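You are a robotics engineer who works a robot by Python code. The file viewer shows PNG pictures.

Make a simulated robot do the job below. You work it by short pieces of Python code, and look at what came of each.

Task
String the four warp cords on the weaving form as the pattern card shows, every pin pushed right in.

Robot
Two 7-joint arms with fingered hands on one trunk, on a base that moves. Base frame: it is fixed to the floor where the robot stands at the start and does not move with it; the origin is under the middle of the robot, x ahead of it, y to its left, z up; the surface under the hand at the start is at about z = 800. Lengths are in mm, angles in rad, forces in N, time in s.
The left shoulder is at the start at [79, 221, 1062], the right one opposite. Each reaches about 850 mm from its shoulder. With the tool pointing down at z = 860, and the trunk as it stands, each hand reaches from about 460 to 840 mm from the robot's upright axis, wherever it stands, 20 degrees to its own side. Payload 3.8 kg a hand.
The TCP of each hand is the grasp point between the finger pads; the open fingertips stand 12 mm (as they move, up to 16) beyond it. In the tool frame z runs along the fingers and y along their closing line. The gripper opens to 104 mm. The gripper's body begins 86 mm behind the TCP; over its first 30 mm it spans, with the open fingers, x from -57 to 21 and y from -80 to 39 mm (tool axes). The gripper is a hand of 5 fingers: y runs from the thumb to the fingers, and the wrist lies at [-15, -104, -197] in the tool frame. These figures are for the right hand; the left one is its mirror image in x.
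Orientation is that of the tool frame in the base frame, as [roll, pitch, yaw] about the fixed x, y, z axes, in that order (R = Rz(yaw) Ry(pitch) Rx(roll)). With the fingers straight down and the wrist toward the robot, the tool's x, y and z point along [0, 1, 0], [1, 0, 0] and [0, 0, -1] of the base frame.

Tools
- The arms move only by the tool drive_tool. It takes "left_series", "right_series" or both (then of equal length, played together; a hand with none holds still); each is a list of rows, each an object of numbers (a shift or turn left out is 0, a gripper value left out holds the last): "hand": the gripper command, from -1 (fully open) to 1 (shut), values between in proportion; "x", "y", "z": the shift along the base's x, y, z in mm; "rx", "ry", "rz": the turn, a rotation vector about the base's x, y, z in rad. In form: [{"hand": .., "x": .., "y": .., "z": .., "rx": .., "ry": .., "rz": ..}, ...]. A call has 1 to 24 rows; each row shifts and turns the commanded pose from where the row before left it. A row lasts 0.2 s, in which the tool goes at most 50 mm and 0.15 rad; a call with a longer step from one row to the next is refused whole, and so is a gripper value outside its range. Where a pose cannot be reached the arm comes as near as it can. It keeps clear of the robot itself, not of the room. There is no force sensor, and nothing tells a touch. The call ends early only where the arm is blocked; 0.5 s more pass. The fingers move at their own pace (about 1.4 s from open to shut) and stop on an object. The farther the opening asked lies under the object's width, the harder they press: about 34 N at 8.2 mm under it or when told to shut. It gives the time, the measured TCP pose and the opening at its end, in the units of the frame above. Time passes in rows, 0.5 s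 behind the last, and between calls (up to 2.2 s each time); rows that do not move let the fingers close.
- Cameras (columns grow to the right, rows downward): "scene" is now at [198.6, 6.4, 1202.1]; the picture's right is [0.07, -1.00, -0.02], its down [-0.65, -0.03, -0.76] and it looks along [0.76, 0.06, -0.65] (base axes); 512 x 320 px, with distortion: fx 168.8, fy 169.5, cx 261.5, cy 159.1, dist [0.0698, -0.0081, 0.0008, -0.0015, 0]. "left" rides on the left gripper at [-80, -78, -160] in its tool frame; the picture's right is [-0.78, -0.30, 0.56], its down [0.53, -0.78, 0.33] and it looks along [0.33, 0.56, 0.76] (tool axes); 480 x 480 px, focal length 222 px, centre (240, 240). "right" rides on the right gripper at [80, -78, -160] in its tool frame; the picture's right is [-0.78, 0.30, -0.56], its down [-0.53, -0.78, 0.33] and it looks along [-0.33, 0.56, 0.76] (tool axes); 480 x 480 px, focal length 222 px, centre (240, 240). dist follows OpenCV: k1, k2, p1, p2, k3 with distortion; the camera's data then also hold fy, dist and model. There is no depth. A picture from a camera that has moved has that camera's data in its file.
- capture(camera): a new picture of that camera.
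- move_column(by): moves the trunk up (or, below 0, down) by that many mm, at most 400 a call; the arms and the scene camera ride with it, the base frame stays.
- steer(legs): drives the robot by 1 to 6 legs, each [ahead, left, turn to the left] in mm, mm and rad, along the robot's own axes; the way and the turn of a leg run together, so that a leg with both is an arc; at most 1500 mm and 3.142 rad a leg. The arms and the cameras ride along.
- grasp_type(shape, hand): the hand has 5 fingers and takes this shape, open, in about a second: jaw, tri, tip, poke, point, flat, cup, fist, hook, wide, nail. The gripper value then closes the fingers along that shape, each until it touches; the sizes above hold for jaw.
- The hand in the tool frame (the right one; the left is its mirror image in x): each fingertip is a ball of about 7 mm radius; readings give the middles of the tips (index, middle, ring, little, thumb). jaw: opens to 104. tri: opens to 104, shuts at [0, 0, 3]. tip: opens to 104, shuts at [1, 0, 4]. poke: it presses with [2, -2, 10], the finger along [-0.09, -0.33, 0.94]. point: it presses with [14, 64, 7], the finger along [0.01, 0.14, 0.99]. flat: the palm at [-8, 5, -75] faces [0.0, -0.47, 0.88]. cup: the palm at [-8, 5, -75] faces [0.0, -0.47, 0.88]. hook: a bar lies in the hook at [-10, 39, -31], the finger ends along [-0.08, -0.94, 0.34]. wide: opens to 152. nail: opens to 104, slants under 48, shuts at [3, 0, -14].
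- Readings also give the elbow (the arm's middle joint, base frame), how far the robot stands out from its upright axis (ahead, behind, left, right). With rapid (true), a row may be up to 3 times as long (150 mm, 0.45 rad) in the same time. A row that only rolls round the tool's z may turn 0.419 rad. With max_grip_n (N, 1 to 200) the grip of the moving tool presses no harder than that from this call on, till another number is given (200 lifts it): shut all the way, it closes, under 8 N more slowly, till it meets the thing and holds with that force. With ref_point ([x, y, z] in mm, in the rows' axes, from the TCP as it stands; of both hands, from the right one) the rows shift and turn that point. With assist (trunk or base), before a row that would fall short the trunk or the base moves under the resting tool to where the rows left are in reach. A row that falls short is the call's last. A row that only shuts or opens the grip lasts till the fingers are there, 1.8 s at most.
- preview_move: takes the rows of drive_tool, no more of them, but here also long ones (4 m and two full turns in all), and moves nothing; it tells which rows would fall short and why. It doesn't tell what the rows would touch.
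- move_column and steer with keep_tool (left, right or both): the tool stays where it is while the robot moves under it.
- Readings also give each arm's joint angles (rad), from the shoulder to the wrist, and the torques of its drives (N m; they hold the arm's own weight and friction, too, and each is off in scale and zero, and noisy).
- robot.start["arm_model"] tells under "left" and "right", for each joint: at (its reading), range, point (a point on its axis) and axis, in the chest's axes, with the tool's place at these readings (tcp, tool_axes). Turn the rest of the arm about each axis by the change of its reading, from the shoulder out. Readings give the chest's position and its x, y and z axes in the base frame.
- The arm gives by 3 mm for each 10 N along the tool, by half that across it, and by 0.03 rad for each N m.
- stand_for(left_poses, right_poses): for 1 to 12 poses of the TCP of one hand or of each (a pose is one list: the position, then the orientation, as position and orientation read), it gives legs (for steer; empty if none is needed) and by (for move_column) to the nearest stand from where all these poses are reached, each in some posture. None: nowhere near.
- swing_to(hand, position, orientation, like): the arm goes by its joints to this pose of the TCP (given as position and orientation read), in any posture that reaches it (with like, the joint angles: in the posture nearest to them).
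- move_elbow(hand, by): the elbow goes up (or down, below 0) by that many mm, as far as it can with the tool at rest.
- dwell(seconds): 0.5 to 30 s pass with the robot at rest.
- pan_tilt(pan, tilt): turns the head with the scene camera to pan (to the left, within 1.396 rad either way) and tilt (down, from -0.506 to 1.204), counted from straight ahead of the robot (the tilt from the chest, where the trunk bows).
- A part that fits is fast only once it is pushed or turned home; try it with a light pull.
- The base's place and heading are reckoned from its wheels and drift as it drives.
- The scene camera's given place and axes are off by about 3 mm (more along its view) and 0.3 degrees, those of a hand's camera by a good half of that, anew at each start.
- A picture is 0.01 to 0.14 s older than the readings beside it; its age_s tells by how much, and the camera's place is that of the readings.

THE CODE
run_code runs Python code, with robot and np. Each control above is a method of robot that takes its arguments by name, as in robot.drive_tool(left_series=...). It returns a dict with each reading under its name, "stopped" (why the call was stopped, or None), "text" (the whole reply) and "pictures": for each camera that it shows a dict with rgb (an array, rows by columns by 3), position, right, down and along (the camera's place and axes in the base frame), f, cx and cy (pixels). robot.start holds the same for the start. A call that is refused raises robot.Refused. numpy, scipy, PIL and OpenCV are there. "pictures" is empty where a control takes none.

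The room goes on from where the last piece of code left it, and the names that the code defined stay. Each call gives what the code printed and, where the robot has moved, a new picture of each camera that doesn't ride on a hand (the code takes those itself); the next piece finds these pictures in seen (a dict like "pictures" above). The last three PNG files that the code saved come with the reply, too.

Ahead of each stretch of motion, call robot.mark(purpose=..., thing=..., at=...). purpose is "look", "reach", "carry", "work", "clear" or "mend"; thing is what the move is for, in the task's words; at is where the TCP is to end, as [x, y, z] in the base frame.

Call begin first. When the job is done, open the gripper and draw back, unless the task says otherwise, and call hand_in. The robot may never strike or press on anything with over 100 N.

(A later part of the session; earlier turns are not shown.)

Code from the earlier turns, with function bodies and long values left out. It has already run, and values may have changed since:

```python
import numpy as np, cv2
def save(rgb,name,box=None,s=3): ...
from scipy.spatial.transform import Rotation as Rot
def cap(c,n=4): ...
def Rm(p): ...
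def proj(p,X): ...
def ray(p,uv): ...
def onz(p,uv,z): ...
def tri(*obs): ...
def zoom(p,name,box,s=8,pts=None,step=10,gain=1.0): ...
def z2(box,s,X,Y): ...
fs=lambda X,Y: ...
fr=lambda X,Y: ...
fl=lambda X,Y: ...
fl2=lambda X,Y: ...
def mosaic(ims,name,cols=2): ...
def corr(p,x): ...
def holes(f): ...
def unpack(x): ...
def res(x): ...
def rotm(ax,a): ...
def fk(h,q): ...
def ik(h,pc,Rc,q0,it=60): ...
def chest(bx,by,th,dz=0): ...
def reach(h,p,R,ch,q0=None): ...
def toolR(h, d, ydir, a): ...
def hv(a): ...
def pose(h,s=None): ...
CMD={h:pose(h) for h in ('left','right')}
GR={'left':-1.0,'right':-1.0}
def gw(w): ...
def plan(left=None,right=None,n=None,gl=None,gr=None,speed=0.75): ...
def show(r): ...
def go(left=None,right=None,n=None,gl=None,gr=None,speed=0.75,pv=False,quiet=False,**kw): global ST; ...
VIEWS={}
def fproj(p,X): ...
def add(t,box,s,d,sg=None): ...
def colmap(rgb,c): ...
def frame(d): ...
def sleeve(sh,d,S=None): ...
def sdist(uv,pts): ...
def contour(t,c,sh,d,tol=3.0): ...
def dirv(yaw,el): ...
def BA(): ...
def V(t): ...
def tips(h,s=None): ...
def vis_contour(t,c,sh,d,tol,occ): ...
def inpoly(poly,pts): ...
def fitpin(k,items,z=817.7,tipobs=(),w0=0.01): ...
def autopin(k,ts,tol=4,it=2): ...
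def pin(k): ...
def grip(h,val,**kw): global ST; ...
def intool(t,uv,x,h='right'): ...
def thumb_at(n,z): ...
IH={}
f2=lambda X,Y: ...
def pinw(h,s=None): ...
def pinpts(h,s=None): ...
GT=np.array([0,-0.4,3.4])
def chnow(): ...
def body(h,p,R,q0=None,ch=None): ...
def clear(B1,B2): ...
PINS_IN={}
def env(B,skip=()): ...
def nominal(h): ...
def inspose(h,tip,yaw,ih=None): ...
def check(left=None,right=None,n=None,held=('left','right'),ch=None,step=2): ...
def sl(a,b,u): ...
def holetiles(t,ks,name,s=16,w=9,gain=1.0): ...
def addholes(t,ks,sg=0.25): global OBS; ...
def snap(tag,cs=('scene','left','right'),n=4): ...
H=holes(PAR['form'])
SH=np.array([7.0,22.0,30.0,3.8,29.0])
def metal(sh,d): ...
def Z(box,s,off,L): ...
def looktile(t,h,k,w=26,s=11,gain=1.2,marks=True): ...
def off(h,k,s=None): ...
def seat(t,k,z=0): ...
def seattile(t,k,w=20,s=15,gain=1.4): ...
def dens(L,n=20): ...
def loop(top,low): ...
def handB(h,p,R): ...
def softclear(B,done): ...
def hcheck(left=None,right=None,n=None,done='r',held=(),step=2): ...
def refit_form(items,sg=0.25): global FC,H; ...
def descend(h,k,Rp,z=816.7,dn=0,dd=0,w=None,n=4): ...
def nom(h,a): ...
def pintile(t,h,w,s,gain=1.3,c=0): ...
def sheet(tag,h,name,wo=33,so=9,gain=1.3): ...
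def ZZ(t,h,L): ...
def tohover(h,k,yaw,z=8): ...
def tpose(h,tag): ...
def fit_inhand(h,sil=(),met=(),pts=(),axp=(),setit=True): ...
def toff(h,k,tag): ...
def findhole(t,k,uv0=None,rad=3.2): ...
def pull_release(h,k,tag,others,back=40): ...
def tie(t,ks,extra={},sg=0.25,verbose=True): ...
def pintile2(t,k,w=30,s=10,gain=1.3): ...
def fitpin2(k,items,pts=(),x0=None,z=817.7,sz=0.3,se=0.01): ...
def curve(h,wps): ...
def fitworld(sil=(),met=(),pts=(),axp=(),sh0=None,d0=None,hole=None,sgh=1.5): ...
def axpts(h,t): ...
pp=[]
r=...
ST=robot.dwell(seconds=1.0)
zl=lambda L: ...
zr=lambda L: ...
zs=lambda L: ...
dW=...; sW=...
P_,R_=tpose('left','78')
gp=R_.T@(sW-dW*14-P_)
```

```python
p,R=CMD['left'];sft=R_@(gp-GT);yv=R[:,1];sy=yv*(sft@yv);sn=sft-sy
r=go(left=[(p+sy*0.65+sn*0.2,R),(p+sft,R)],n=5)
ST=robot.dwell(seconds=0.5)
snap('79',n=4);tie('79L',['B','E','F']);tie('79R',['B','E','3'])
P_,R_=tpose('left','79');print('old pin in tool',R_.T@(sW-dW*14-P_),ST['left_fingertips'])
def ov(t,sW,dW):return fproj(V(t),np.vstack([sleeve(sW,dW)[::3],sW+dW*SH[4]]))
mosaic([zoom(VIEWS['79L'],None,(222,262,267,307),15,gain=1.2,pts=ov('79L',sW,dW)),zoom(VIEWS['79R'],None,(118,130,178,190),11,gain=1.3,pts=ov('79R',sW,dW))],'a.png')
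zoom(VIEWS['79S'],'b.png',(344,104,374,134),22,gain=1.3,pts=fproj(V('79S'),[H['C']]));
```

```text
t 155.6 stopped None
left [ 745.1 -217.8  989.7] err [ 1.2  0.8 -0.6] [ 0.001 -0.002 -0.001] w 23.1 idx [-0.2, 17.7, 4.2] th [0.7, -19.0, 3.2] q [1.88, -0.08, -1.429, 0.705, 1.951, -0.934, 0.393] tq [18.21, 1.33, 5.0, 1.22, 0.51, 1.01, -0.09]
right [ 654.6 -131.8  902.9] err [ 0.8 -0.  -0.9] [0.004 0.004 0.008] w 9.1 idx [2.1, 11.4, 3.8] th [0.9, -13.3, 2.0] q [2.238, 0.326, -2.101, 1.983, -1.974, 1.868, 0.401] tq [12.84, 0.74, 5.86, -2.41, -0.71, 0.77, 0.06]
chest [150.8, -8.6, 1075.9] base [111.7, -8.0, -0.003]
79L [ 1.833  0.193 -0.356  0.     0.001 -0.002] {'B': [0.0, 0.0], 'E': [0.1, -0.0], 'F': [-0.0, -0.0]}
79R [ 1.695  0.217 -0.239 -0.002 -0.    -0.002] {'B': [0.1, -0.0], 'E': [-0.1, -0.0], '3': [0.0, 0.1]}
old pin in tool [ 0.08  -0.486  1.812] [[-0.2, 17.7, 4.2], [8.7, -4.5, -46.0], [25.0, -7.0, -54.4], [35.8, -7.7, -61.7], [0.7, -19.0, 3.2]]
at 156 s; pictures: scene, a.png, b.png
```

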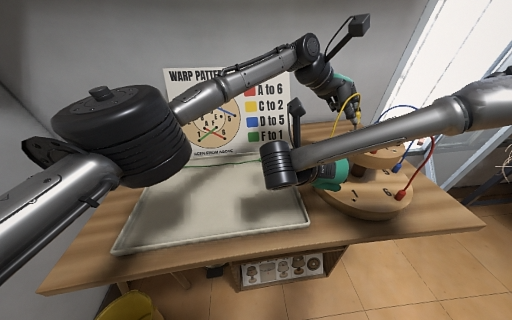

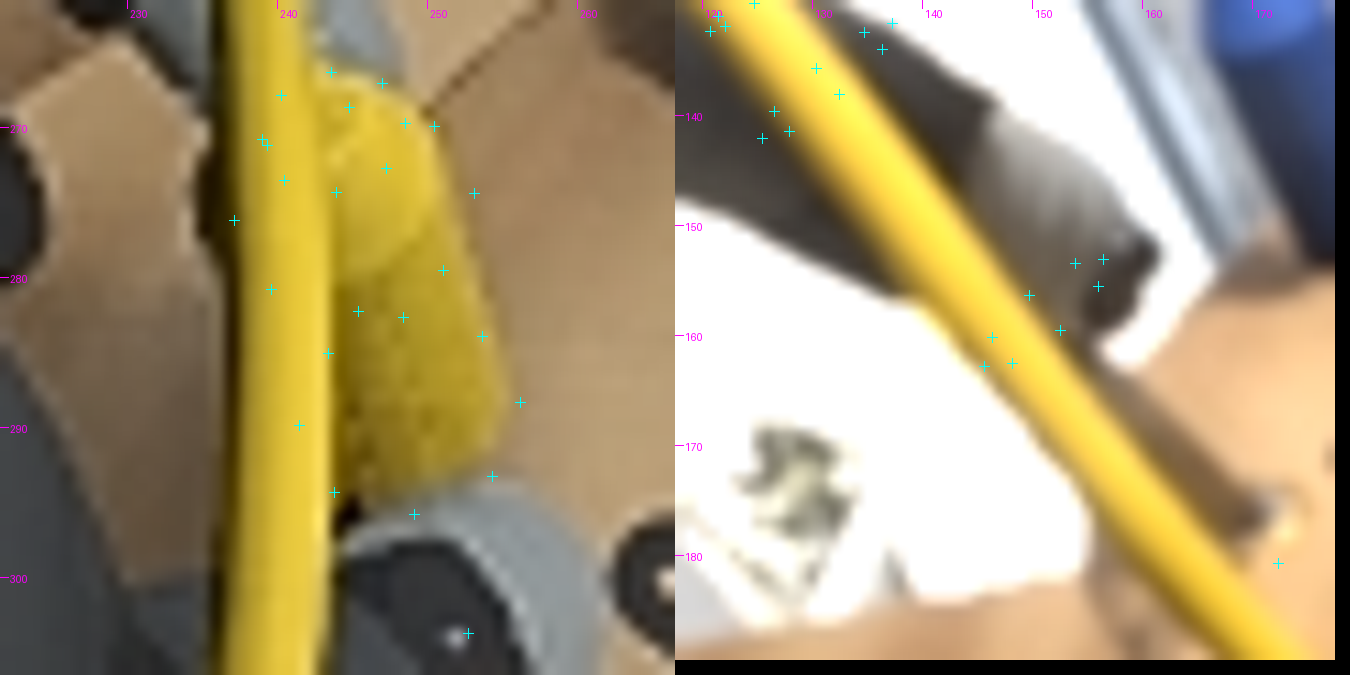

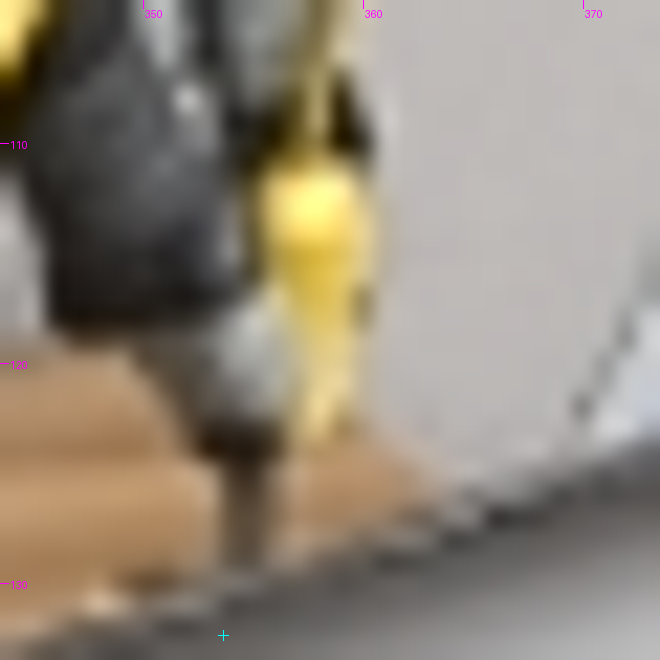

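```python
zl=lambda L:Z((222,262),15,(0,0),L)
sW2,dW2=fitworld(sil=[('79L',zl([(325,70),(385,80),(425,115),(452,200),(480,300),(506,395),(492,455),(450,480),(197,160),(195,220),(222,300)])),('79S',zs([(377,225),(358,410),(262,215)]))],
 met=[('79R',zr([(1150,385),(1200,440),(1240,482)]))],
 axp=[('79S',zs([(248,520)])[0],0.5),('79S',zs([(318,150)])[0],0.6)],pts=[('79S',-31,np.array(zs([(316,165)])[0]),0.7)],sh0=sW,d0=dW,hole='C')
shT=R_.T@(sW2-P_);dT=R_.T@dW2;mid=np.array(ST['left_fingertips'])[[0,4]].mean(0);s_=(mid-shT)@dT;o=shT+dT*s_-mid
nT=np.cross([0,1,0],dT);nT/=np.linalg.norm(nT)
print('grip at',-s_,'off',o,'n',o@nT,nT)
mosaic([zoom(VIEWS['79L'],None,(222,262,267,307),15,gain=1.2,pts=ov('79L',sW2,dW2)),zoom(VIEWS['79S'],None,(344,104,374,134),22,gain=1.3,pts=np.vstack([ov('79S',sW2,dW2)]))],'a.png')
print(fproj(V('79S'),[P_+R_@np.array(ST['left_fingertips'][i]) for i in (0,4)]),fproj(V('79L'),[P_+R_@np.array(ST['left_fingertips'][i]) for i in (0,4)]))
```

```text
sh [ 740.1 -220.7  974.6] d [-0.313 -0.062 -0.948] tilt 18.6 az 11.0 tip-hole [-1.4  0.  -4.9] 
 [-2.3  0.7  0.6 -0.1 -0.1  0.3  1.2  0.1  1.8  1.6  1.7  2.1  2.7 -2.1  0.3 -0.3 -0.4 -1.4  0.4  0.9  1.6 -0.2  0.2]
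grip at 12.239415776009043 off [ 1.619  1.685 -0.434] n 1.6390279781415116 [ 0.89   0.    -0.456]
[[357.978 116.314]
 [354.516 121.268]] [[242.153 264.364]
 [253.806 300.996]]
at 156 s; pictures: a.png
```

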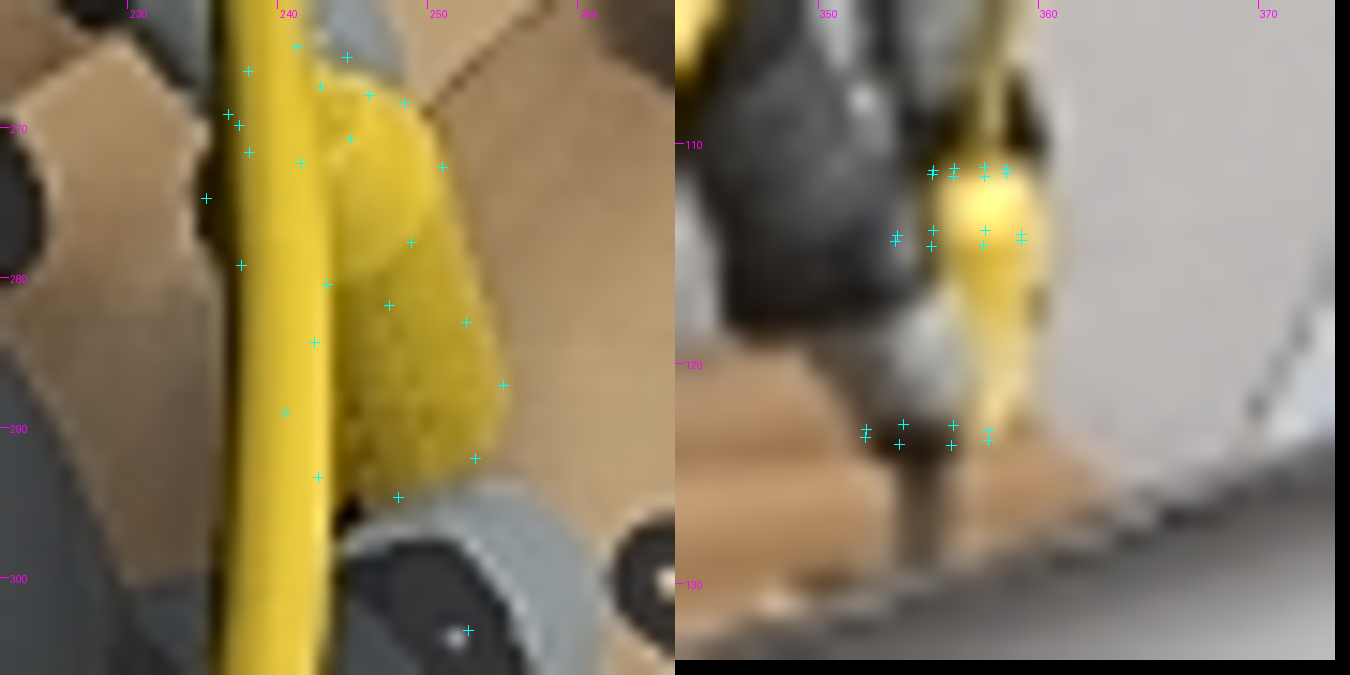

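```python
p,R=CMD['left'];sft=R_@(nT*2.2+np.array([0,1.5,0])-dT*1.8);print(sft)
r=go(left=[(p+sft,R)],n=2)
snap('80',n=4);tie('80L',['B','E','F'])
P_,R_=tpose('left','80')
FL=[P_+R_@np.array([0,y,3.5]) for y in np.linspace(-24,24,9)]
mosaic([zoom(VIEWS['80L'],None,(222,258,272,308),14,gain=1.2,pts=fproj(V('80L'),FL)),zoom(VIEWS['80R'],None,(118,130,178,190),11,gain=1.3,pts=ov('80R',sW2,dW2))],'a.png')
```

```text
[2.921 1.232 1.176]
t 156.9 stopped None
left [ 748.8 -217.5  990.8] err [ 2.  -0.2 -0.7] [-0.    -0.003 -0.002] w 23.1 idx [-0.2, 17.7, 4.2] th [0.7, -19.0, 3.2] q [1.881, -0.096, -1.421, 0.668, 1.957, -0.946, 0.372] tq [17.99, 0.36, 5.2, 0.83, 0.6, 0.82, -0.15]
right [ 654.6 -131.8  902.9] err [ 0.8 -0.  -0.9] [0.004 0.004 0.008] w 9.1 idx [2.1, 11.4, 3.8] th [0.9, -13.3, 2.0] q [2.238, 0.326, -2.101, 1.983, -1.974, 1.868, 0.401] tq [12.78, 0.62, 5.96, -2.34, -0.7, 0.75, 0.06]
chest [150.8, -8.7, 1075.9] base [111.7, -8.0, -0.003]
80L [ 1.128  0.041 -0.753  0.     0.002 -0.002] {'B': [0.0, 0.0], 'E': [0.0, -0.1], 'F': [-0.0, 0.0]}
at 157 s; pictures: scene, a.png
```

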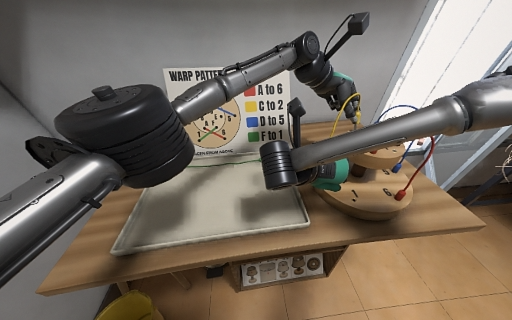

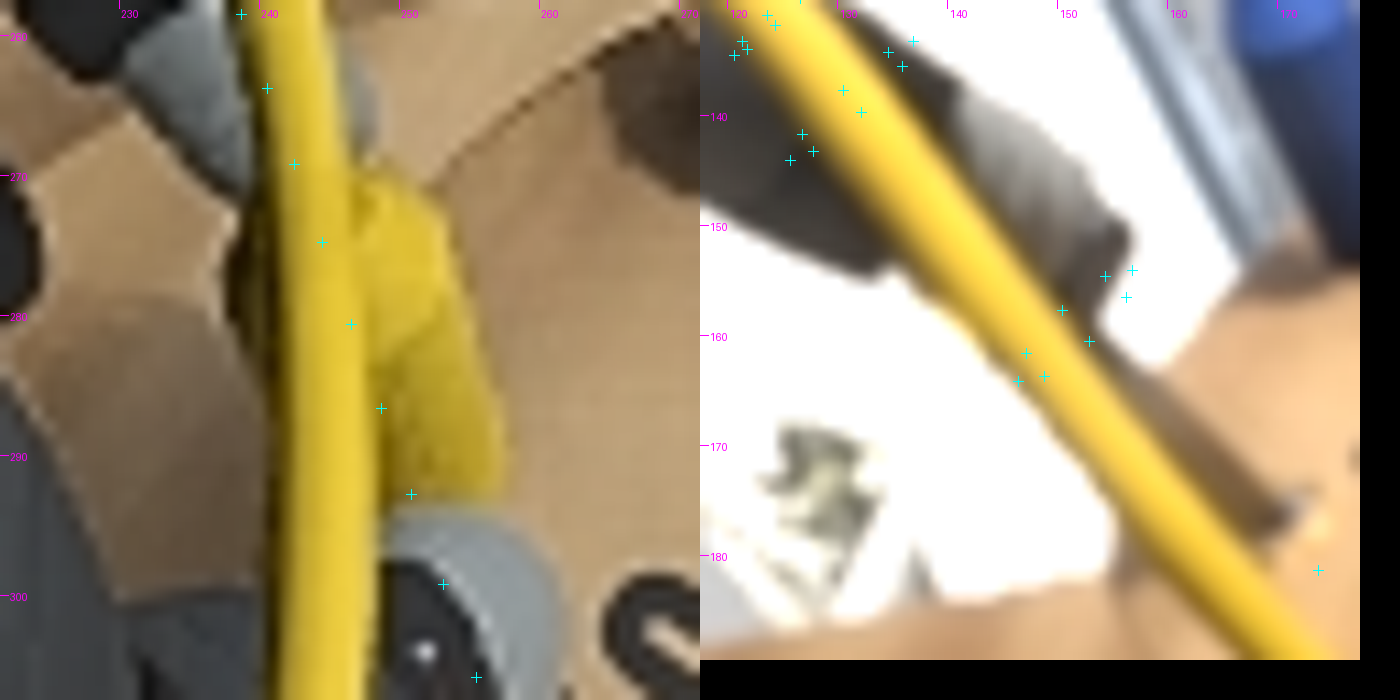

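```python
grip('left',1,max_grip_n=14)
snap('81',n=4);tie('81L',['B','E','F']);tie('81R',['B','E','3'])
P_,R_=tpose('left','81');FL=[P_+R_@np.array([0,y,3.5]) for y in np.linspace(-24,24,9)]
mosaic([zoom(VIEWS['81L'],None,(222,258,272,308),14,gain=1.2,pts=fproj(V('81L'),FL)),zoom(VIEWS['81R'],None,(118,130,178,190),11,gain=1.3,pts=ov('81R',sW2,dW2))],'a.png')
zoom(VIEWS['81S'],'b.png',(344,104,374,134),22,gain=1.3,pts=fproj(V('81S'),[H['C']]));
```

```text
t 158.2 stopped None
left [ 748.4 -217.3  990.6] err [ 1.6  0.  -0.9] [ 0.    -0.002 -0.003] w 11.9 idx [-1.0, 11.6, 2.8] th [0.4, -12.9, 2.2] q [1.881, -0.096, -1.421, 0.668, 1.957, -0.948, 0.374] tq [18.85, 1.06, 5.14, 0.66, 0.54, 1.08, -0.12]
right [ 654.5 -131.7  903. ] err [ 0.7  0.1 -0.8] [0.004 0.004 0.008] w 8.4 idx [1.8, 9.5, 3.5] th [1.1, -13.6, 3.0] q [2.238, 0.326, -2.101, 1.983, -1.974, 1.868, 0.401] tq [12.86, 0.54, 5.77, -2.51, -0.73, 0.78, 0.05]
chest [150.7, -8.6, 1075.9] base [111.7, -8.0, -0.003]
81L [ 1.138  0.132 -0.643  0.001  0.001 -0.002] {'B': [0.0, 0.0], 'E': [0.1, -0.0], 'F': [-0.0, -0.0]}
81R [ 1.763  0.18  -0.233 -0.002 -0.001 -0.003] {'B': [0.1, -0.0], 'E': [-0.1, -0.0], '3': [0.0, 0.1]}
at 158 s; pictures: scene, a.png, b.png
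```

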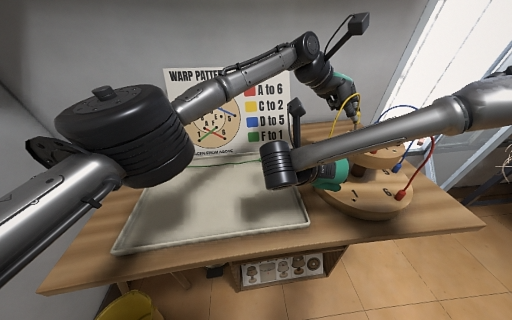

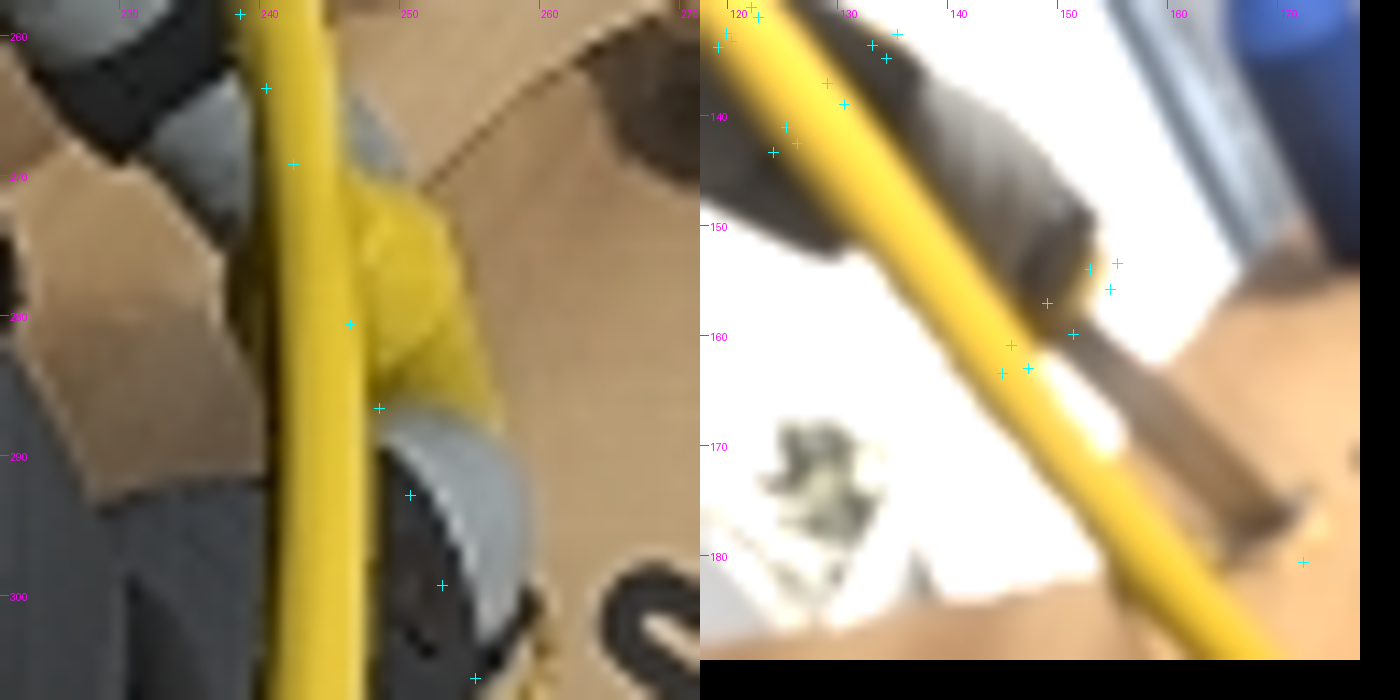

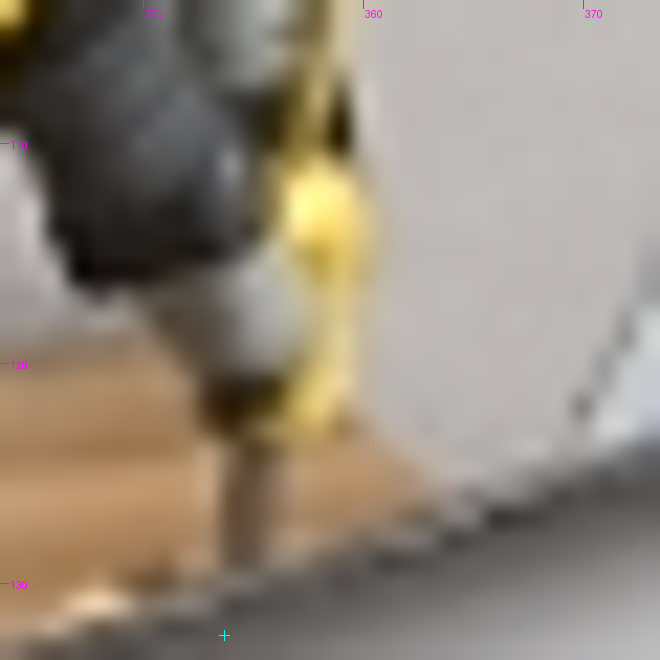

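```python
zl=lambda L:Z((222,258),14,(0,0),L);zr=lambda L:Z((118,130),11,(700,0),L)
sW3,dW3=fitworld(sil=[('81L',zl([(385,183),(435,205),(460,265),(485,345),(503,420),(224,260),(226,320)])),('81R',zr([(1100,255),(1098,285)]))],
 met=[('81R',zr([(1058,358),(1130,425),(1200,487),(1095,325),(1160,385),(1235,455)]))],
 axp=[('81S',zs([(248,520)])[0],0.7)],sh0=sW2,d0=dW2,hole='C')
P_,R_=tpose('left','81');shT=R_.T@(sW3-P_);dT=R_.T@dW3;mid=np.array(ST['left_fingertips'])[[0,4]].mean(0);s_=(mid-shT)@dT;o=shT+dT*s_-mid
nT=np.cross([0,1,0],dT);nT/=np.linalg.norm(nT);print('grip at',-s_,'off',o,'n',o@nT,'dT',dT)
IH['left']=(shT,dT)
p,R=CMD['left'];piv=sW3+dW3*27-P_+p
ax=np.cross(dW3,[0,0,-1.]);ang=np.arcsin(np.linalg.norm(ax));ax/=np.linalg.norm(ax)
def upr(u,dyaw=0):
    Q=Rot.from_rotvec([0,0,np.radians(dyaw)*u]).as_matrix()@Rot.from_rotvec(ax*ang*u).as_matrix();return (piv+Q@(p-piv),Q@R)
for dy in (0,-8,-15):
    print(dy);hcheck([upr(.5,dy),upr(1,dy),(upr(1,dy)[0]+[0,0,-26],upr(1,dy)[1])],None,6,done='rb',held=('right',),step=2)
```

```text
sh [ 740.3 -220.4  976.5] d [-0.272 -0.11  -0.956] tilt 17.1 az 22.0 tip-hole [-0.  -1.  -3.3] 
 [-0.8  0.8  0.9  1.   0.6  0.4  0.8 -0.8  0.7 -0.4 -0.9 -1.7 -2.8 -2.  -1.3  0.5  0.3 -0.5]
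grip at 13.965428220558715 off [-0.493 -1.497 -0.003] n -0.44070254610200205 dT [ 0.436 -0.145  0.888]
0
 0 | l [ 745. -218.  992.] m0.29 (31, 'itip', 'top') (40, 'itip', 'b') | r [ 654. -132.  904.] m0.25 (18, 'pin', 'low') (81, 'ipip', 'r') (31, 'fore', 'wrist') 
 2 | l [ 739. -220.  994.] m0.36 (31, 'ttip', 'top') (37, 'itip', 'b') | r [ 654. -132.  904.] m0.25 (18, 'pin', 'low') (81, 'ipip', 'r') (28, 'fore', 'cam') 
 4 | l [ 735. -222.  985.] m0.40 (21, 'ttip', 'top') (34, 'itip', 'b') | r [ 654. -132.  904.] m0.25 (18, 'pin', 'low') (81, 'ipip', 'r') (16, 'fore', 'cam') 
 5 | l [ 735. -222.  968.] m0.40 (5, 'ttip', 'top') (36, 'idip', 'b') | r [ 654. -132.  904.] m0.25 (18, 'pin', 'low') (81, 'ipip', 'r') (8, 'fore', 'cam') 
-8
 0 | l [ 745. -218.  992.] m0.28 (31, 'itip', 'top') (39, 'itip', 'b') | r [ 654. -132.  904.] m0.25 (18, 'pin', 'low') (81, 'ipip', 'r') (30, 'fore', 'wrist') 
 2 | l [ 740. -221.  994.] m0.31 (31, 'itip', 'pinD') (35, 'itip', 'b') | r [ 654. -132.  904.] m0.25 (18, 'pin', 'low') (81, 'ipip', 'r') (32, 'fore', 'cam') 
 4 | l [ 735. -222.  986.] m0.35 (23, 'ttip', 'top') (32, 'itip', 'b') | r [ 654. -132.  904.] m0.25 (18, 'pin', 'low') (81, 'ipip', 'r') (24, 'fore', 'cam') 
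 5 | l [ 735. -222.  968.] m0.36 (5, 'ttip', 'top') (33, 'idip', 'b') | r [ 654. -132.  904.] m0.25 (18, 'pin', 'low') (81, 'ipip', 'r') (16, 'fore', 'cam') 
-15
 0 | l [ 746. -218.  992.] m0.27 (31, 'itip', 'top') (39, 'itip', 'b') | r [ 654. -132.  904.] m0.25 (18, 'pin', 'low') (81, 'ipip', 'r') (28, 'fore', 'wrist') 
 2 | l [ 740. -221.  994.] m0.26 (30, 'itip', 'pinD') (34, 'itip', 'b') | r [ 654. -132.  904.] m0.25 (18, 'pin', 'low') (81, 'ipip', 'r') (27, 'fore', 'wrist') 
 4 | l [ 735. -223.  988.] m0.28 (25, 'ttip', 'top') (31, 'itip', 'b') | r [ 654. -132.  904.] m0.25 (18, 'pin', 'low') (81, 'ipip', 'r') (26, 'fore', 'wrist') 
 5 | l [ 735. -223.  968.] m0.29 (5, 'ttip', 'top') (30, 'idip', 'b') | r [ 654. -132.  904.] m0.25 (18, 'pin', 'low') (81, 'ipip', 'r') (21, 'fore', 'wrist')
at 158 s; pictures: none, as the robot has not moved
```

```python
dW4=np.array([-.29,-.09,-.953]);dW4/=np.linalg.norm(dW4);gW=sW3-dW3*14;sW4=gW+dW4*14
IH['left']=(R_.T@(sW4-P_),R_.T@dW4)
ax=np.cross(dW4,[0,0,-1.]);ang=np.arcsin(np.linalg.norm(ax));ax/=np.linalg.norm(ax)
tipW=sW4+dW4*27.5;print(tipW-H['C'])
piv=tipW-P_+p;cor=(H['C']-tipW)*[1,1,0]
def upr(u,dyaw=0):
    Q=Rot.from_rotvec([0,0,np.radians(dyaw)*u]).as_matrix()@Rot.from_rotvec(ax*ang*u).as_matrix();return (piv+Q@(p-piv)+cor*u*0.6,Q@R)
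for dy in (-5,-10):
  for yr in (-90,-97):
    print(dy,yr);hcheck([upr(.5,dy),upr(1,dy),(upr(1,dy)[0]+[0,0,-26],upr(1,dy)[1])],[inspose('right',H['2']+[0,0,10],yr)],6,done='rb',held=('right',),step=5)
```

```text
[-0.141  0.067 -0.991]
-5 -90
 0 | l [ 745. -218.  992.] m0.29 (31, 'itip', 'top') (40, 'itip', 'b') | r [ 656. -133.  903.] m0.25 (17, 'pin', 'low') (80, 'ipip', 'r') (34, 'fore', 'wrist') 
 5 | l [ 734. -221.  968.] m0.40 (5, 'ttip', 'top') (35, 'idip', 'b') | r [ 676. -146.  896.] m0.28 (7, 'ipip', 'top') (68, 'iprox', 'r') (25, 'fore', 'cam') 
-5 -97
 0 | l [ 745. -218.  992.] m0.29 (31, 'itip', 'top') (40, 'itip', 'b') | r [ 656. -133.  903.] m0.25 (17, 'pin', 'low') (80, 'ipip', 'r') (32, 'fore', 'wrist') 
 5 | l [ 734. -221.  968.] m0.40 (5, 'ttip', 'top') (35, 'idip', 'b') | r [ 676. -146.  896.] m0.26 (10, 'pin', 'low') (73, 'ipip', 'r') (14, 'fore', 'cam') 
-10 -90
 0 | l [ 745. -218.  992.] m0.28 (31, 'itip', 'top') (39, 'itip', 'b') | r [ 656. -133.  903.] m0.25 (17, 'pin', 'low') (80, 'ipip', 'r') (32, 'fore', 'wrist') 
 5 | l [ 734. -222.  968.] m0.36 (5, 'ttip', 'top') (33, 'idip', 'b') | r [ 676. -146.  896.] m0.28 (7, 'ipip', 'top') (68, 'iprox', 'r') (34, 'fore', 'cam') 
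-10 -97
 0 | l [ 745. -218.  992.] m0.28 (31, 'itip', 'top') (39, 'itip', 'b') | r [ 656. -133.  903.] m0.25 (17, 'pin', 'low') (80, 'ipip', 'r') (31, 'fore', 'wrist') 
 5 | l [ 734. -222.  968.] m0.36 (5, 'ttip', 'top') (33, 'idip', 'b') | r [ 676. -146.  896.] m0.26 (10, 'pin', 'low') (73, 'ipip', 'r') (23, 'fore', 'cam')
at 158 s; pictures: none, as the robot has not moved
```

```python
WL=[upr(u,-10) for u in (.25,.5,.75,1)];WR=[inspose('right',H['2']+[0,0,11],-93)]
robot.mark(purpose='work',thing='yellow pin: stand it upright in hole C',at=list(WL[-1][0]))
r=go(WL,WR,8)
snap('82',n=4);tie('82L',['B','E','F']);tie('82R',['B','E','3'])
toff('left','C','82')
P_,R_=tpose('left','82');sh,d=IH['left'];s_=P_+R_@sh;d_=R_@d
c=fproj(V('82R'),s_)[0];bR=(int(c[0]-32),int(c[1]-30));print(bR)
FL=[P_+R_@np.array([0,y,3.5]) for y in np.linspace(-24,24,9)]
mosaic([zoom(VIEWS['82L'],None,(222,258,272,308),14,gain=1.2,pts=fproj(V('82L'),FL)),zoom(VIEWS['82R'],None,(bR[0],bR[1],bR[0]+66,bR[1]+66),11,gain=1.2,pts=fproj(V('82R'),[s_,s_+d_*15,s_+d_*SH[4],H['C']]))],'a.png')
zoom(VIEWS['82S'],'b.png',(344,104,374,134),22,gain=1.3,pts=fproj(V('82S'),[H['C'],H['C']+[0,0,25],H['C']+[0,0,55]]));
```

```text
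t 160.1 stopped None
left [ 734.4 -221.   994.9] err [0.  0.7 0.5] [-0.     0.001 -0.003] w 12.0 idx [-1.1, 11.1, 3.9] th [0.4, -12.9, 2.2] q [1.916, -0.007, -1.484, 0.899, 1.892, -0.819, 0.218] tq [18.46, 0.99, 6.4, -0.01, 0.44, 1.16, -0.13]
right [ 679.1 -147.2  896.8] err [ 3.3 -1.3  0. ] [0.003 0.005 0.001] w 8.8 idx [1.8, 9.5, 3.5] th [1.4, -11.9, 3.3] q [2.302, 0.353, -2.201, 1.979, -2.018, 1.731, 0.34] tq [13.38, 0.83, 5.53, -2.59, -0.83, 0.72, 0.07]
chest [151.7, -7.4, 1075.0] base [111.7, -8.0, -0.003]
82L [ 0.16  -0.653 -0.106  0.     0.001 -0.002] {'B': [-0.0, 0.0], 'E': [0.0, 0.0], 'F': [0.0, -0.1]}
82R [ 1.737 -0.094 -1.105 -0.     0.    -0.001] {'B': [0.0, -0.0], 'E': [0.0, -0.1], '3': [0.0, 0.1]}
left C tied tip-hole [-0.6  0.8 -1.9] shoulder-hole [-0.6  0.8 27.8] tilt [-0.1 -0. ] tied-read [-0.2 -0.6  0.4]
(142, 119)
at 160 s; pictures: scene, a.png, b.png
```

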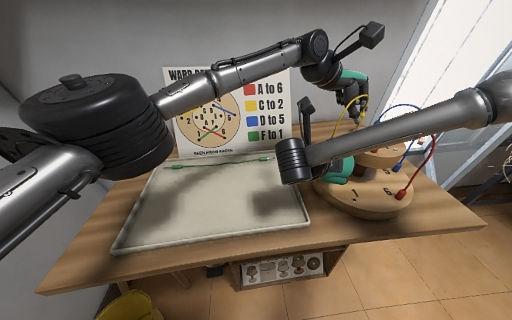

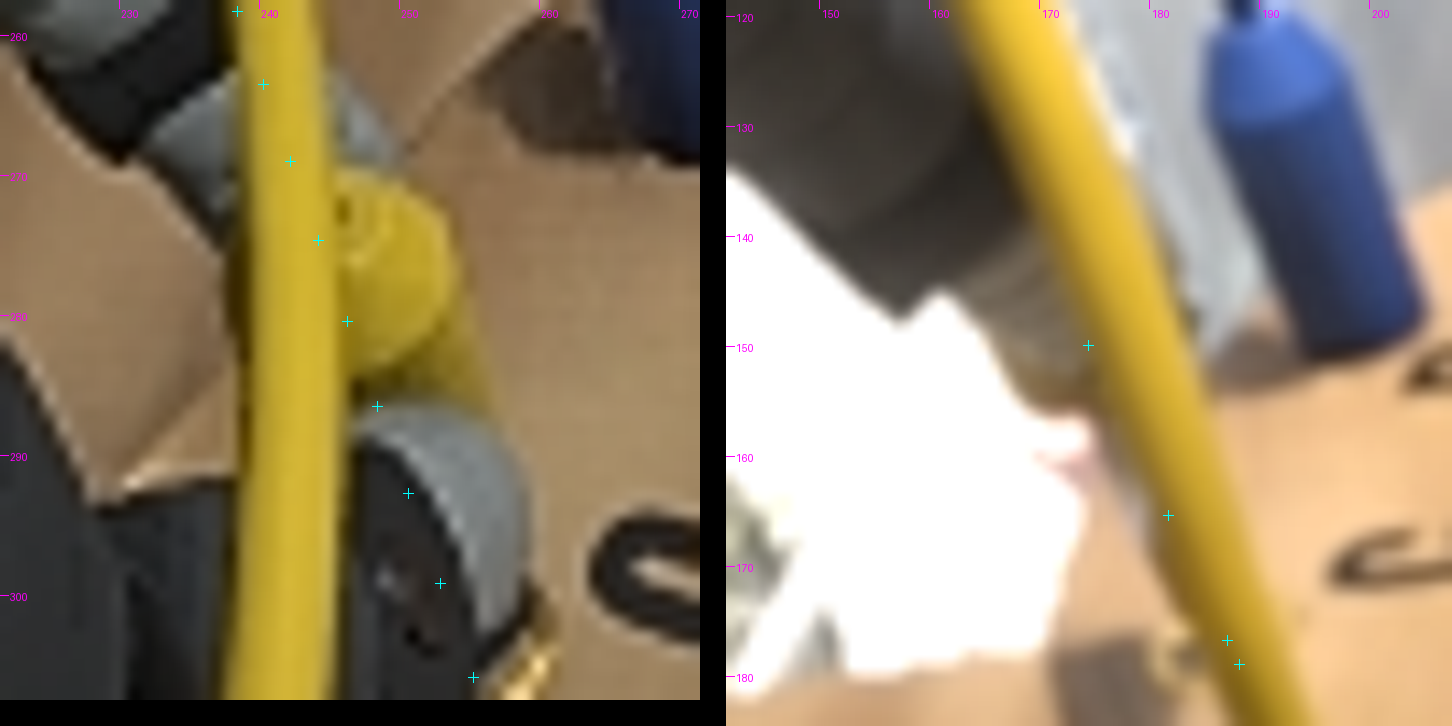

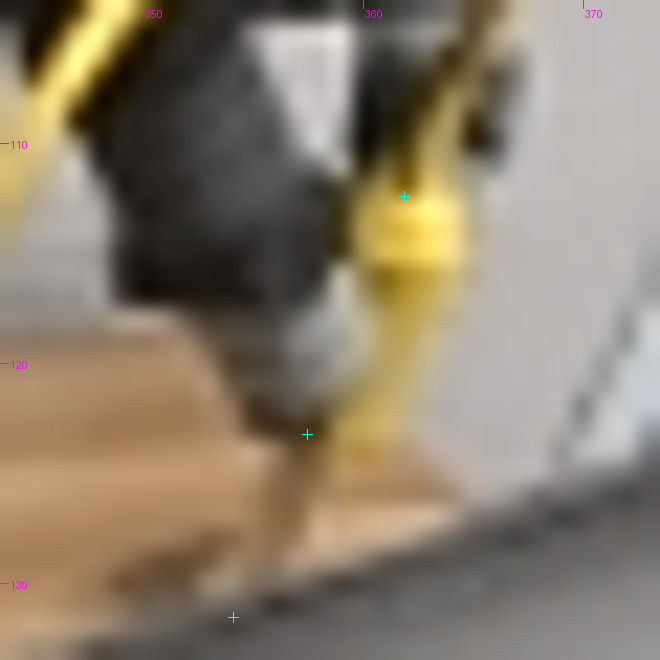

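```python
p,R=CMD['left'];p2=p+[0,-0.2,-11]
robot.mark(purpose='work',thing='yellow pin: push home in hole C',at=list(p+[0,0,-30]))
r=go(left=[(p2,R)],n=5,max_grip_n=20)
snap('83',n=4);tie('83L',['B','E','F']);toff('left','C','83')
mosaic([zoom(VIEWS['83L'],None,(222,258,272,308),14,gain=1.2),zoom(VIEWS['83S'],None,(344,104,374,134),22,gain=1.3,pts=fproj(V('83S'),[H['C'],H['C']+[0,0,25],H['C']+[0,0,55]]))],'a.png')
```

```text
t 161.6 stopped None
left [ 735.  -220.9  984. ] err [0.6 1.  0.6] [-0.004  0.001 -0.001] w 11.1 idx [-1.8, 10.3, 2.5] th [-0.1, -11.4, 2.3] q [1.899, -0.002, -1.487, 0.909, 1.88, -0.803, 0.22] tq [16.39, 1.06, 5.18, 0.51, 0.13, 0.88, -0.13]
right [ 678.8 -146.9  896.8] err [ 3. -1.  0.] [ 0.001  0.005 -0.001] w 8.8 idx [1.8, 9.5, 3.5] th [1.4, -11.9, 3.3] q [2.302, 0.351, -2.201, 1.979, -2.018, 1.731, 0.342] tq [13.34, 0.52, 5.69, -2.68, -0.77, 0.81, 0.07]
chest [151.4, -7.2, 1075.0] base [111.7, -8.0, -0.003]
83L [ 0.513 -1.043 -0.576  0.001  0.002 -0.002] {'B': [-0.0, 0.0], 'E': [0.0, -0.0], 'F': [0.0, -0.0]}
left C tied tip-hole [ -0.6   0.2 -12.3] shoulder-hole [-0.5  0.3 17.5] tilt [-0.2 -0.3] tied-read [-0.7 -1.1  1. ]
at 162 s; pictures: scene, a.png
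```

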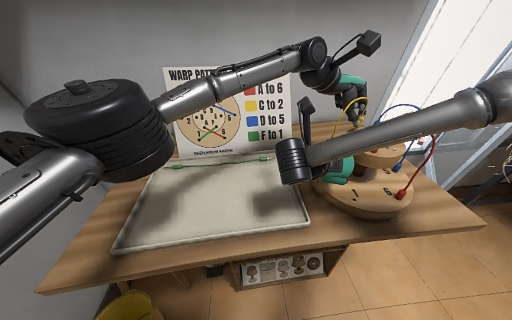

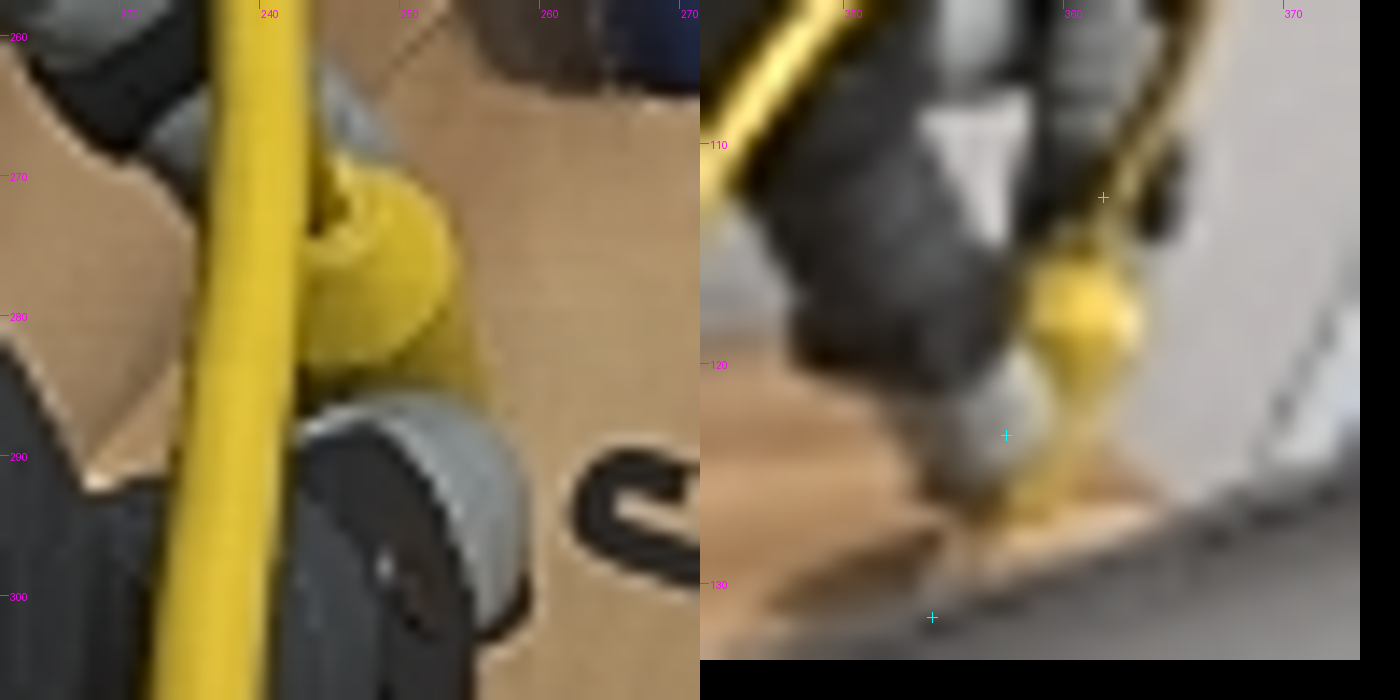

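```python
p,R=CMD['left'];p2=p+[0,0,-27]
r=go(left=[(p2,R)],n=8,max_grip_n=30)
snap('84',n=4);tie('84L',['B','E','F']);tie('84R',['B','E','3']);toff('left','C','84')
print(tips('left')[[0,4]])
mosaic([seattile('84L','C',w=25,s=14),seattile('84R','C',w=25,s=14)],'a.png')
```

```text
t 163.4 stopped None
left [ 734.2 -221.4  966.2] err [-0.2  0.5  9.8] [-0.013 -0.007  0.001] w 10.2 idx [-1.3, 12.1, 3.9] th [-1.2, -11.1, 1.9] q [1.859, 0.01, -1.491, 0.934, 1.855, -0.764, 0.218] tq [8.28, -0.54, -0.34, 1.13, -0.87, -1.44, -0.48]
right [ 676.6 -146.   897.2] err [ 0.8 -0.1  0.4] [ 0.001  0.004 -0.001] w 8.9 idx [1.8, 9.5, 3.5] th [1.4, -11.9, 3.3] q [2.3, 0.351, -2.201, 1.979, -2.018, 1.731, 0.342] tq [12.6, 0.04, 5.43, -2.79, -0.8, 0.72, 0.08]
chest [150.1, -6.5, 1075.2] base [111.7, -7.9, -0.003]
84L [ 0.882 -0.707 -0.874 -0.     0.001 -0.002] {'B': [0.0, -0.0], 'E': [-0.1, -0.0], 'F': [0.2, 0.0]}
84R [ 1.393  0.252 -0.715 -0.    -0.001  0.001] {'B': [0.0, -0.0], 'E': [0.0, -0.0], '3': [-0.0, 0.1]}
left C tied tip-hole [ -1.4  -0.2 -30.2] shoulder-hole [-1.6  0.2 -0.5] tilt [ 0.3 -0.7] tied-read [-1.1 -0.6  0.9]
[[ 741.704 -231.725  965.568]
 [ 724.837 -215.871  963.033]]
at 163 s; pictures: scene, a.png
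```

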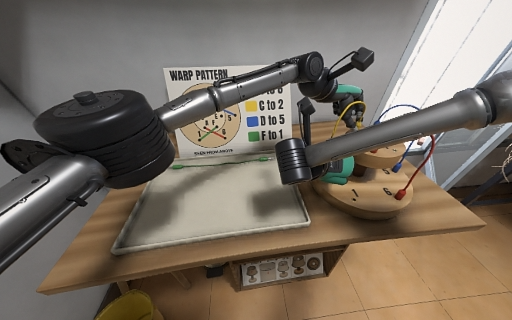

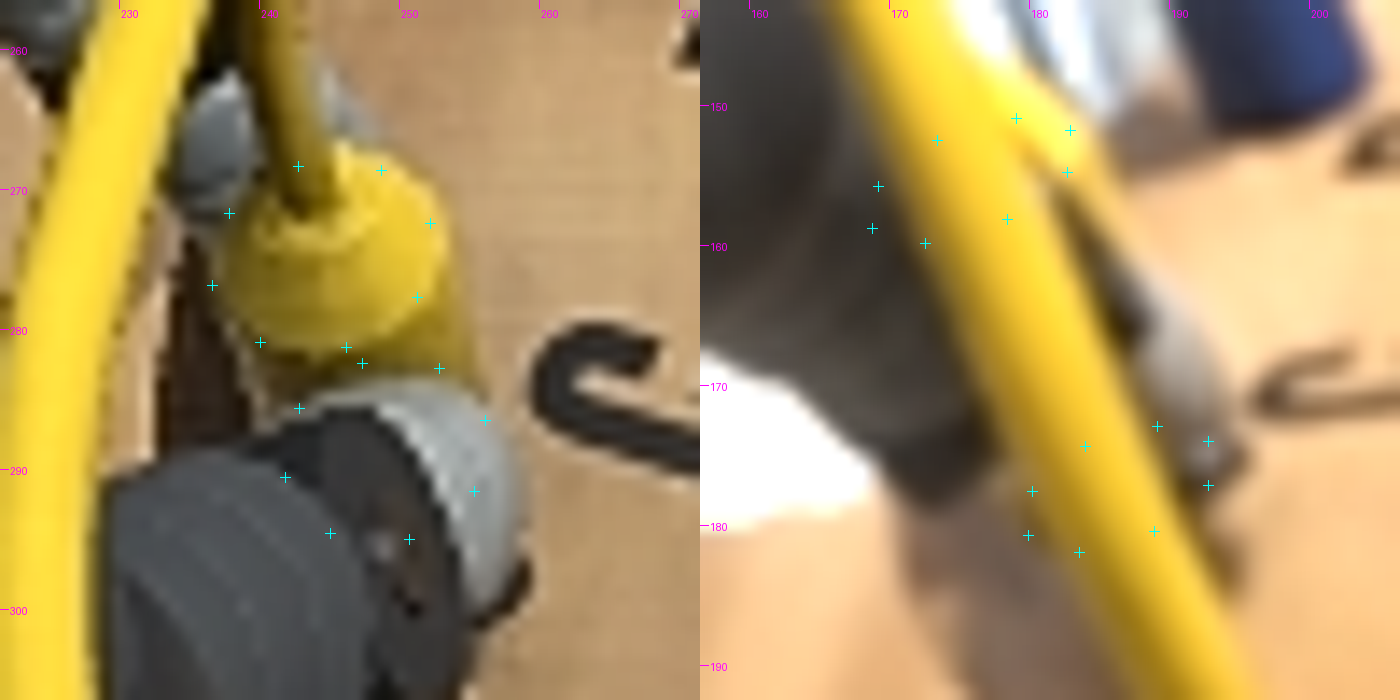

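```python
mosaic([zoom(VIEWS['84L'],None,(120,200,360,440),3,gain=1.2),zoom(VIEWS['84R'],None,(60,50,300,290),3,gain=1.1)],'a.png')
zoom(VIEWS['84S'],'b.png',(310,80,390,150),9,gain=1.3)
p,R=pose('left');print(R.round(2));print([(nm,q.round()) for q,r_,nm in handB('left',p,R) if nm.startswith('t')])
```

```text
[[ 0.65  0.74 -0.17]
 [ 0.62 -0.64 -0.45]
 [-0.44  0.18 -0.88]]
[('ttip', array([ 725., -215.,  962.])), ('thumb', array([ 719., -196.,  979.])), ('thumb2', array([ 716., -179.,  999.])), ('thbase', array([ 713., -161., 1019.]))]
at 163 s; pictures: a.png, b.png
```

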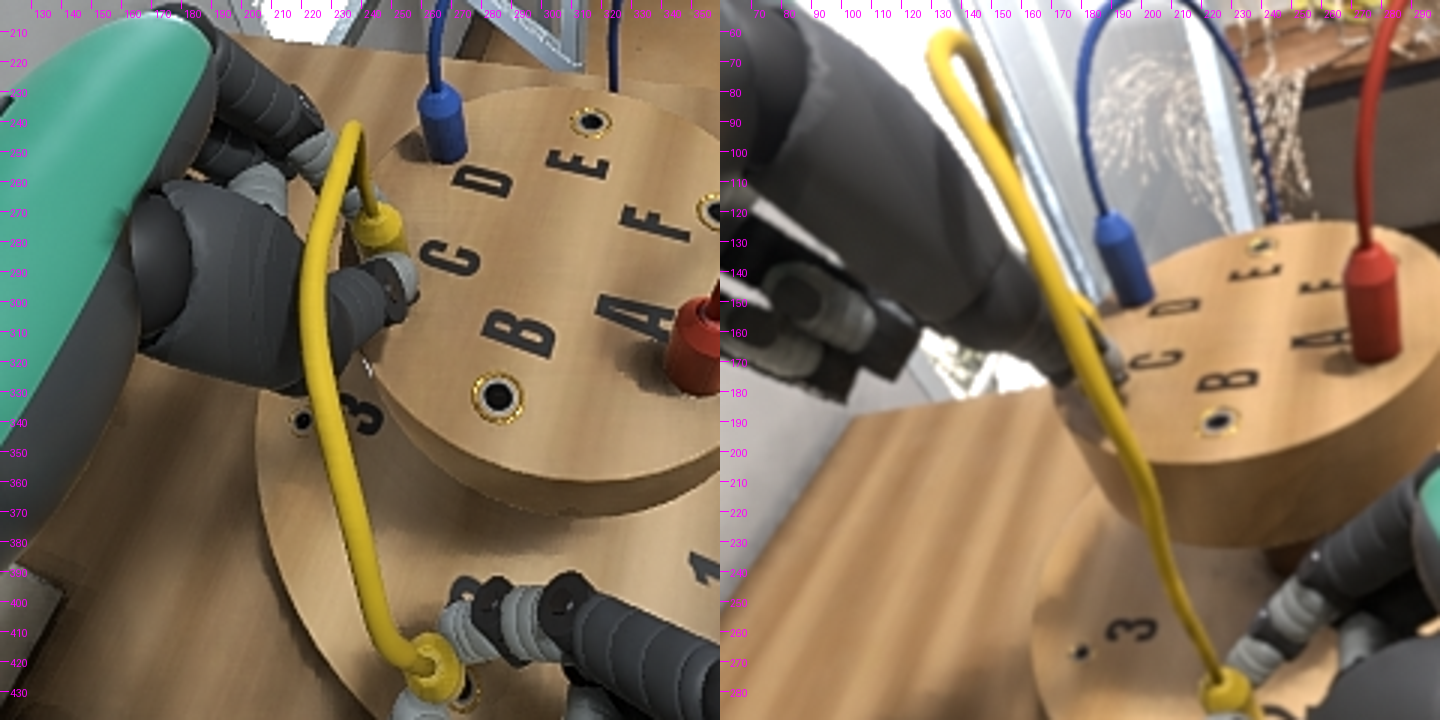

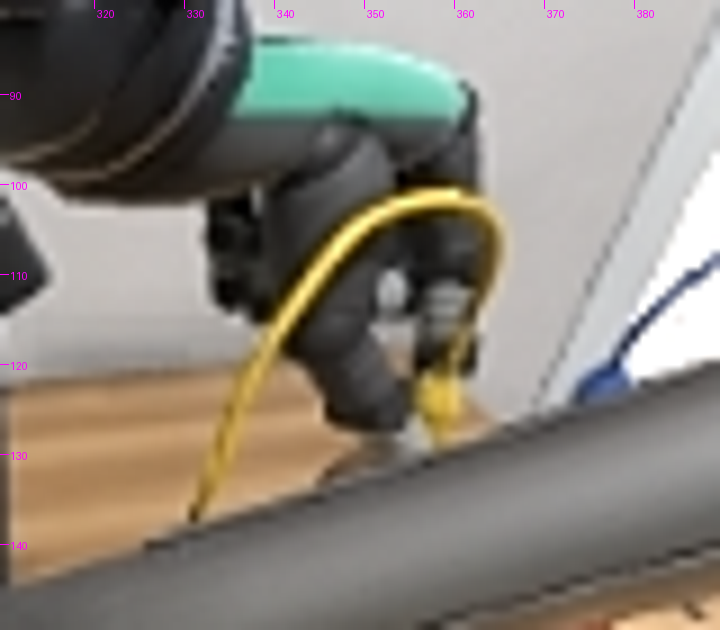

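```python
R=CMD['left'][1];pa=CMD['left'][0].copy();z0=pose('left')[0][2];pa[2]=z0+3.4
robot.mark(purpose='work',thing='pin in hole C: light pull',at=list(pa))
go(left=[(pa,R)],n=3)
pb=pa+hv(np.radians(50))*36+[0,0,20]
hcheck([(pb,R)],None,4,done='rb',held=('right',),step=3)
robot.mark(purpose='clear',thing='pin in hole C',at=list(pb))
grip('left',gw(26));go(left=[(pb,R)],n=4);PINS_IN['C']=1
snap('85',n=4);tie('85L',['B','E','F']);tie('85R',['B','E','3'])
mosaic([seattile('85L','C',w=25,s=14),seattile('85R','C',w=25,s=14)],'a.png')
mosaic([zoom(VIEWS['85L'],None,(160,220,400,460),3,gain=1.2),zoom(VIEWS['85R'],None,(60,70,300,310),3,gain=1.1)],'b.png')
```

```text
t 164.2 stopped None
left [ 734.2 -220.6  966.5] err [-0.2  1.3 -3.1] [0.    0.001 0.   ] w 10.3 idx [-1.3, 12.1, 3.9] th [0.5, -10.8, 2.8] q [1.869, 0.009, -1.487, 0.935, 1.85, -0.782, 0.23] tq [17.84, -0.58, 6.35, 0.85, 0.42, 1.08, -0.05]
right [ 678.3 -147.6  897.8] err [ 2.5 -1.7  1. ] [ 0.001  0.005 -0.001] w 8.9 idx [1.8, 9.5, 3.5] th [1.4, -11.9, 3.3] q [2.304, 0.353, -2.199, 1.981, -2.016, 1.733, 0.34] tq [13.56, 0.79, 5.76, -2.58, -0.75, 0.78, 0.04]
chest [151.3, -8.9, 1074.4] base [111.8, -8.0, -0.003]
 0 | l [ 738. -217.  973.] m0.36 (9, 'ttip', 'top') (38, 'idip', 'b') | r [ 676. -146.  897.] m0.27 (10, 'ipip', 'top') (69, 'iprox', 'r') (34, 'fore', 'cam') 
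 3 | l [ 758. -194.  990.] m0.36 (31, 'ttip', 'top') (64, 'itip', 'b') | r [ 676. -146.  897.] m0.27 (10, 'ipip', 'top') (69, 'iprox', 'r') (59, 'fore', 'cam') 
t 165.7 stopped None
left [ 734.1 -221.1  966.6] err [-0.3  0.8 -3. ] [ 0.001  0.002 -0.003] w 27.5 idx [-0.9, 20.6, 4.4] th [0.1, -20.5, 2.1] q [1.868, 0.007, -1.487, 0.932, 1.85, -0.782, 0.225] tq [18.1, 1.17, 6.28, 0.45, 0.41, 1.05, -0.09]
right [ 678.1 -147.6  898. ] err [ 2.3 -1.7  1.2] [ 0.003  0.005 -0.001] w 8.9 idx [1.8, 9.5, 3.5] th [1.4, -11.9, 3.3] q [2.302, 0.351, -2.201, 1.979, -2.016, 1.733, 0.342] tq [12.85, 0.25, 5.75, -2.79, -0.78, 0.73, 0.07]
chest [151.0, -9.1, 1074.7] base [111.7, -8.0, -0.003]
t 167.0 stopped None
left [ 758.7 -194.3  988.1] err [ 1.2  0.  -1.5] [ 0.001  0.002 -0.003] w 24.8 idx [-0.9, 20.6, 4.4] th [0.0, -20.7, 2.7] q [1.874, 0.009, -1.417, 0.822, 1.894, -0.869, 0.106] tq [18.81, 0.38, 5.45, 1.02, 0.41, 1.07, -0.04]
right [ 678.2 -147.7  897.9] err [ 2.4 -1.8  1.1] [ 0.003  0.005 -0.001] w 8.9 idx [1.8, 9.5, 3.5] th [1.4, -11.9, 3.3] q [2.302, 0.351, -2.201, 1.979, -2.016, 1.733, 0.342] tq [12.79, 0.24, 5.64, -2.55, -0.79, 0.77, 0.04]
chest [151.0, -9.1, 1074.7] base [111.7, -8.0, -0.003]
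85L [ 0.788  0.137 -1.231  0.001  0.002 -0.003] {'B': [0.0, 0.1], 'E': [-0.0, -0.1], 'F': [0.0, -0.0]}
85R [ 1.665 -0.52  -0.743 -0.001 -0.    -0.001] {'B': [0.0, -0.0], 'E': [-0.0, -0.0], '3': [0.0, 0.1]}
at 167 s; pictures: scene, a.png, b.png
```

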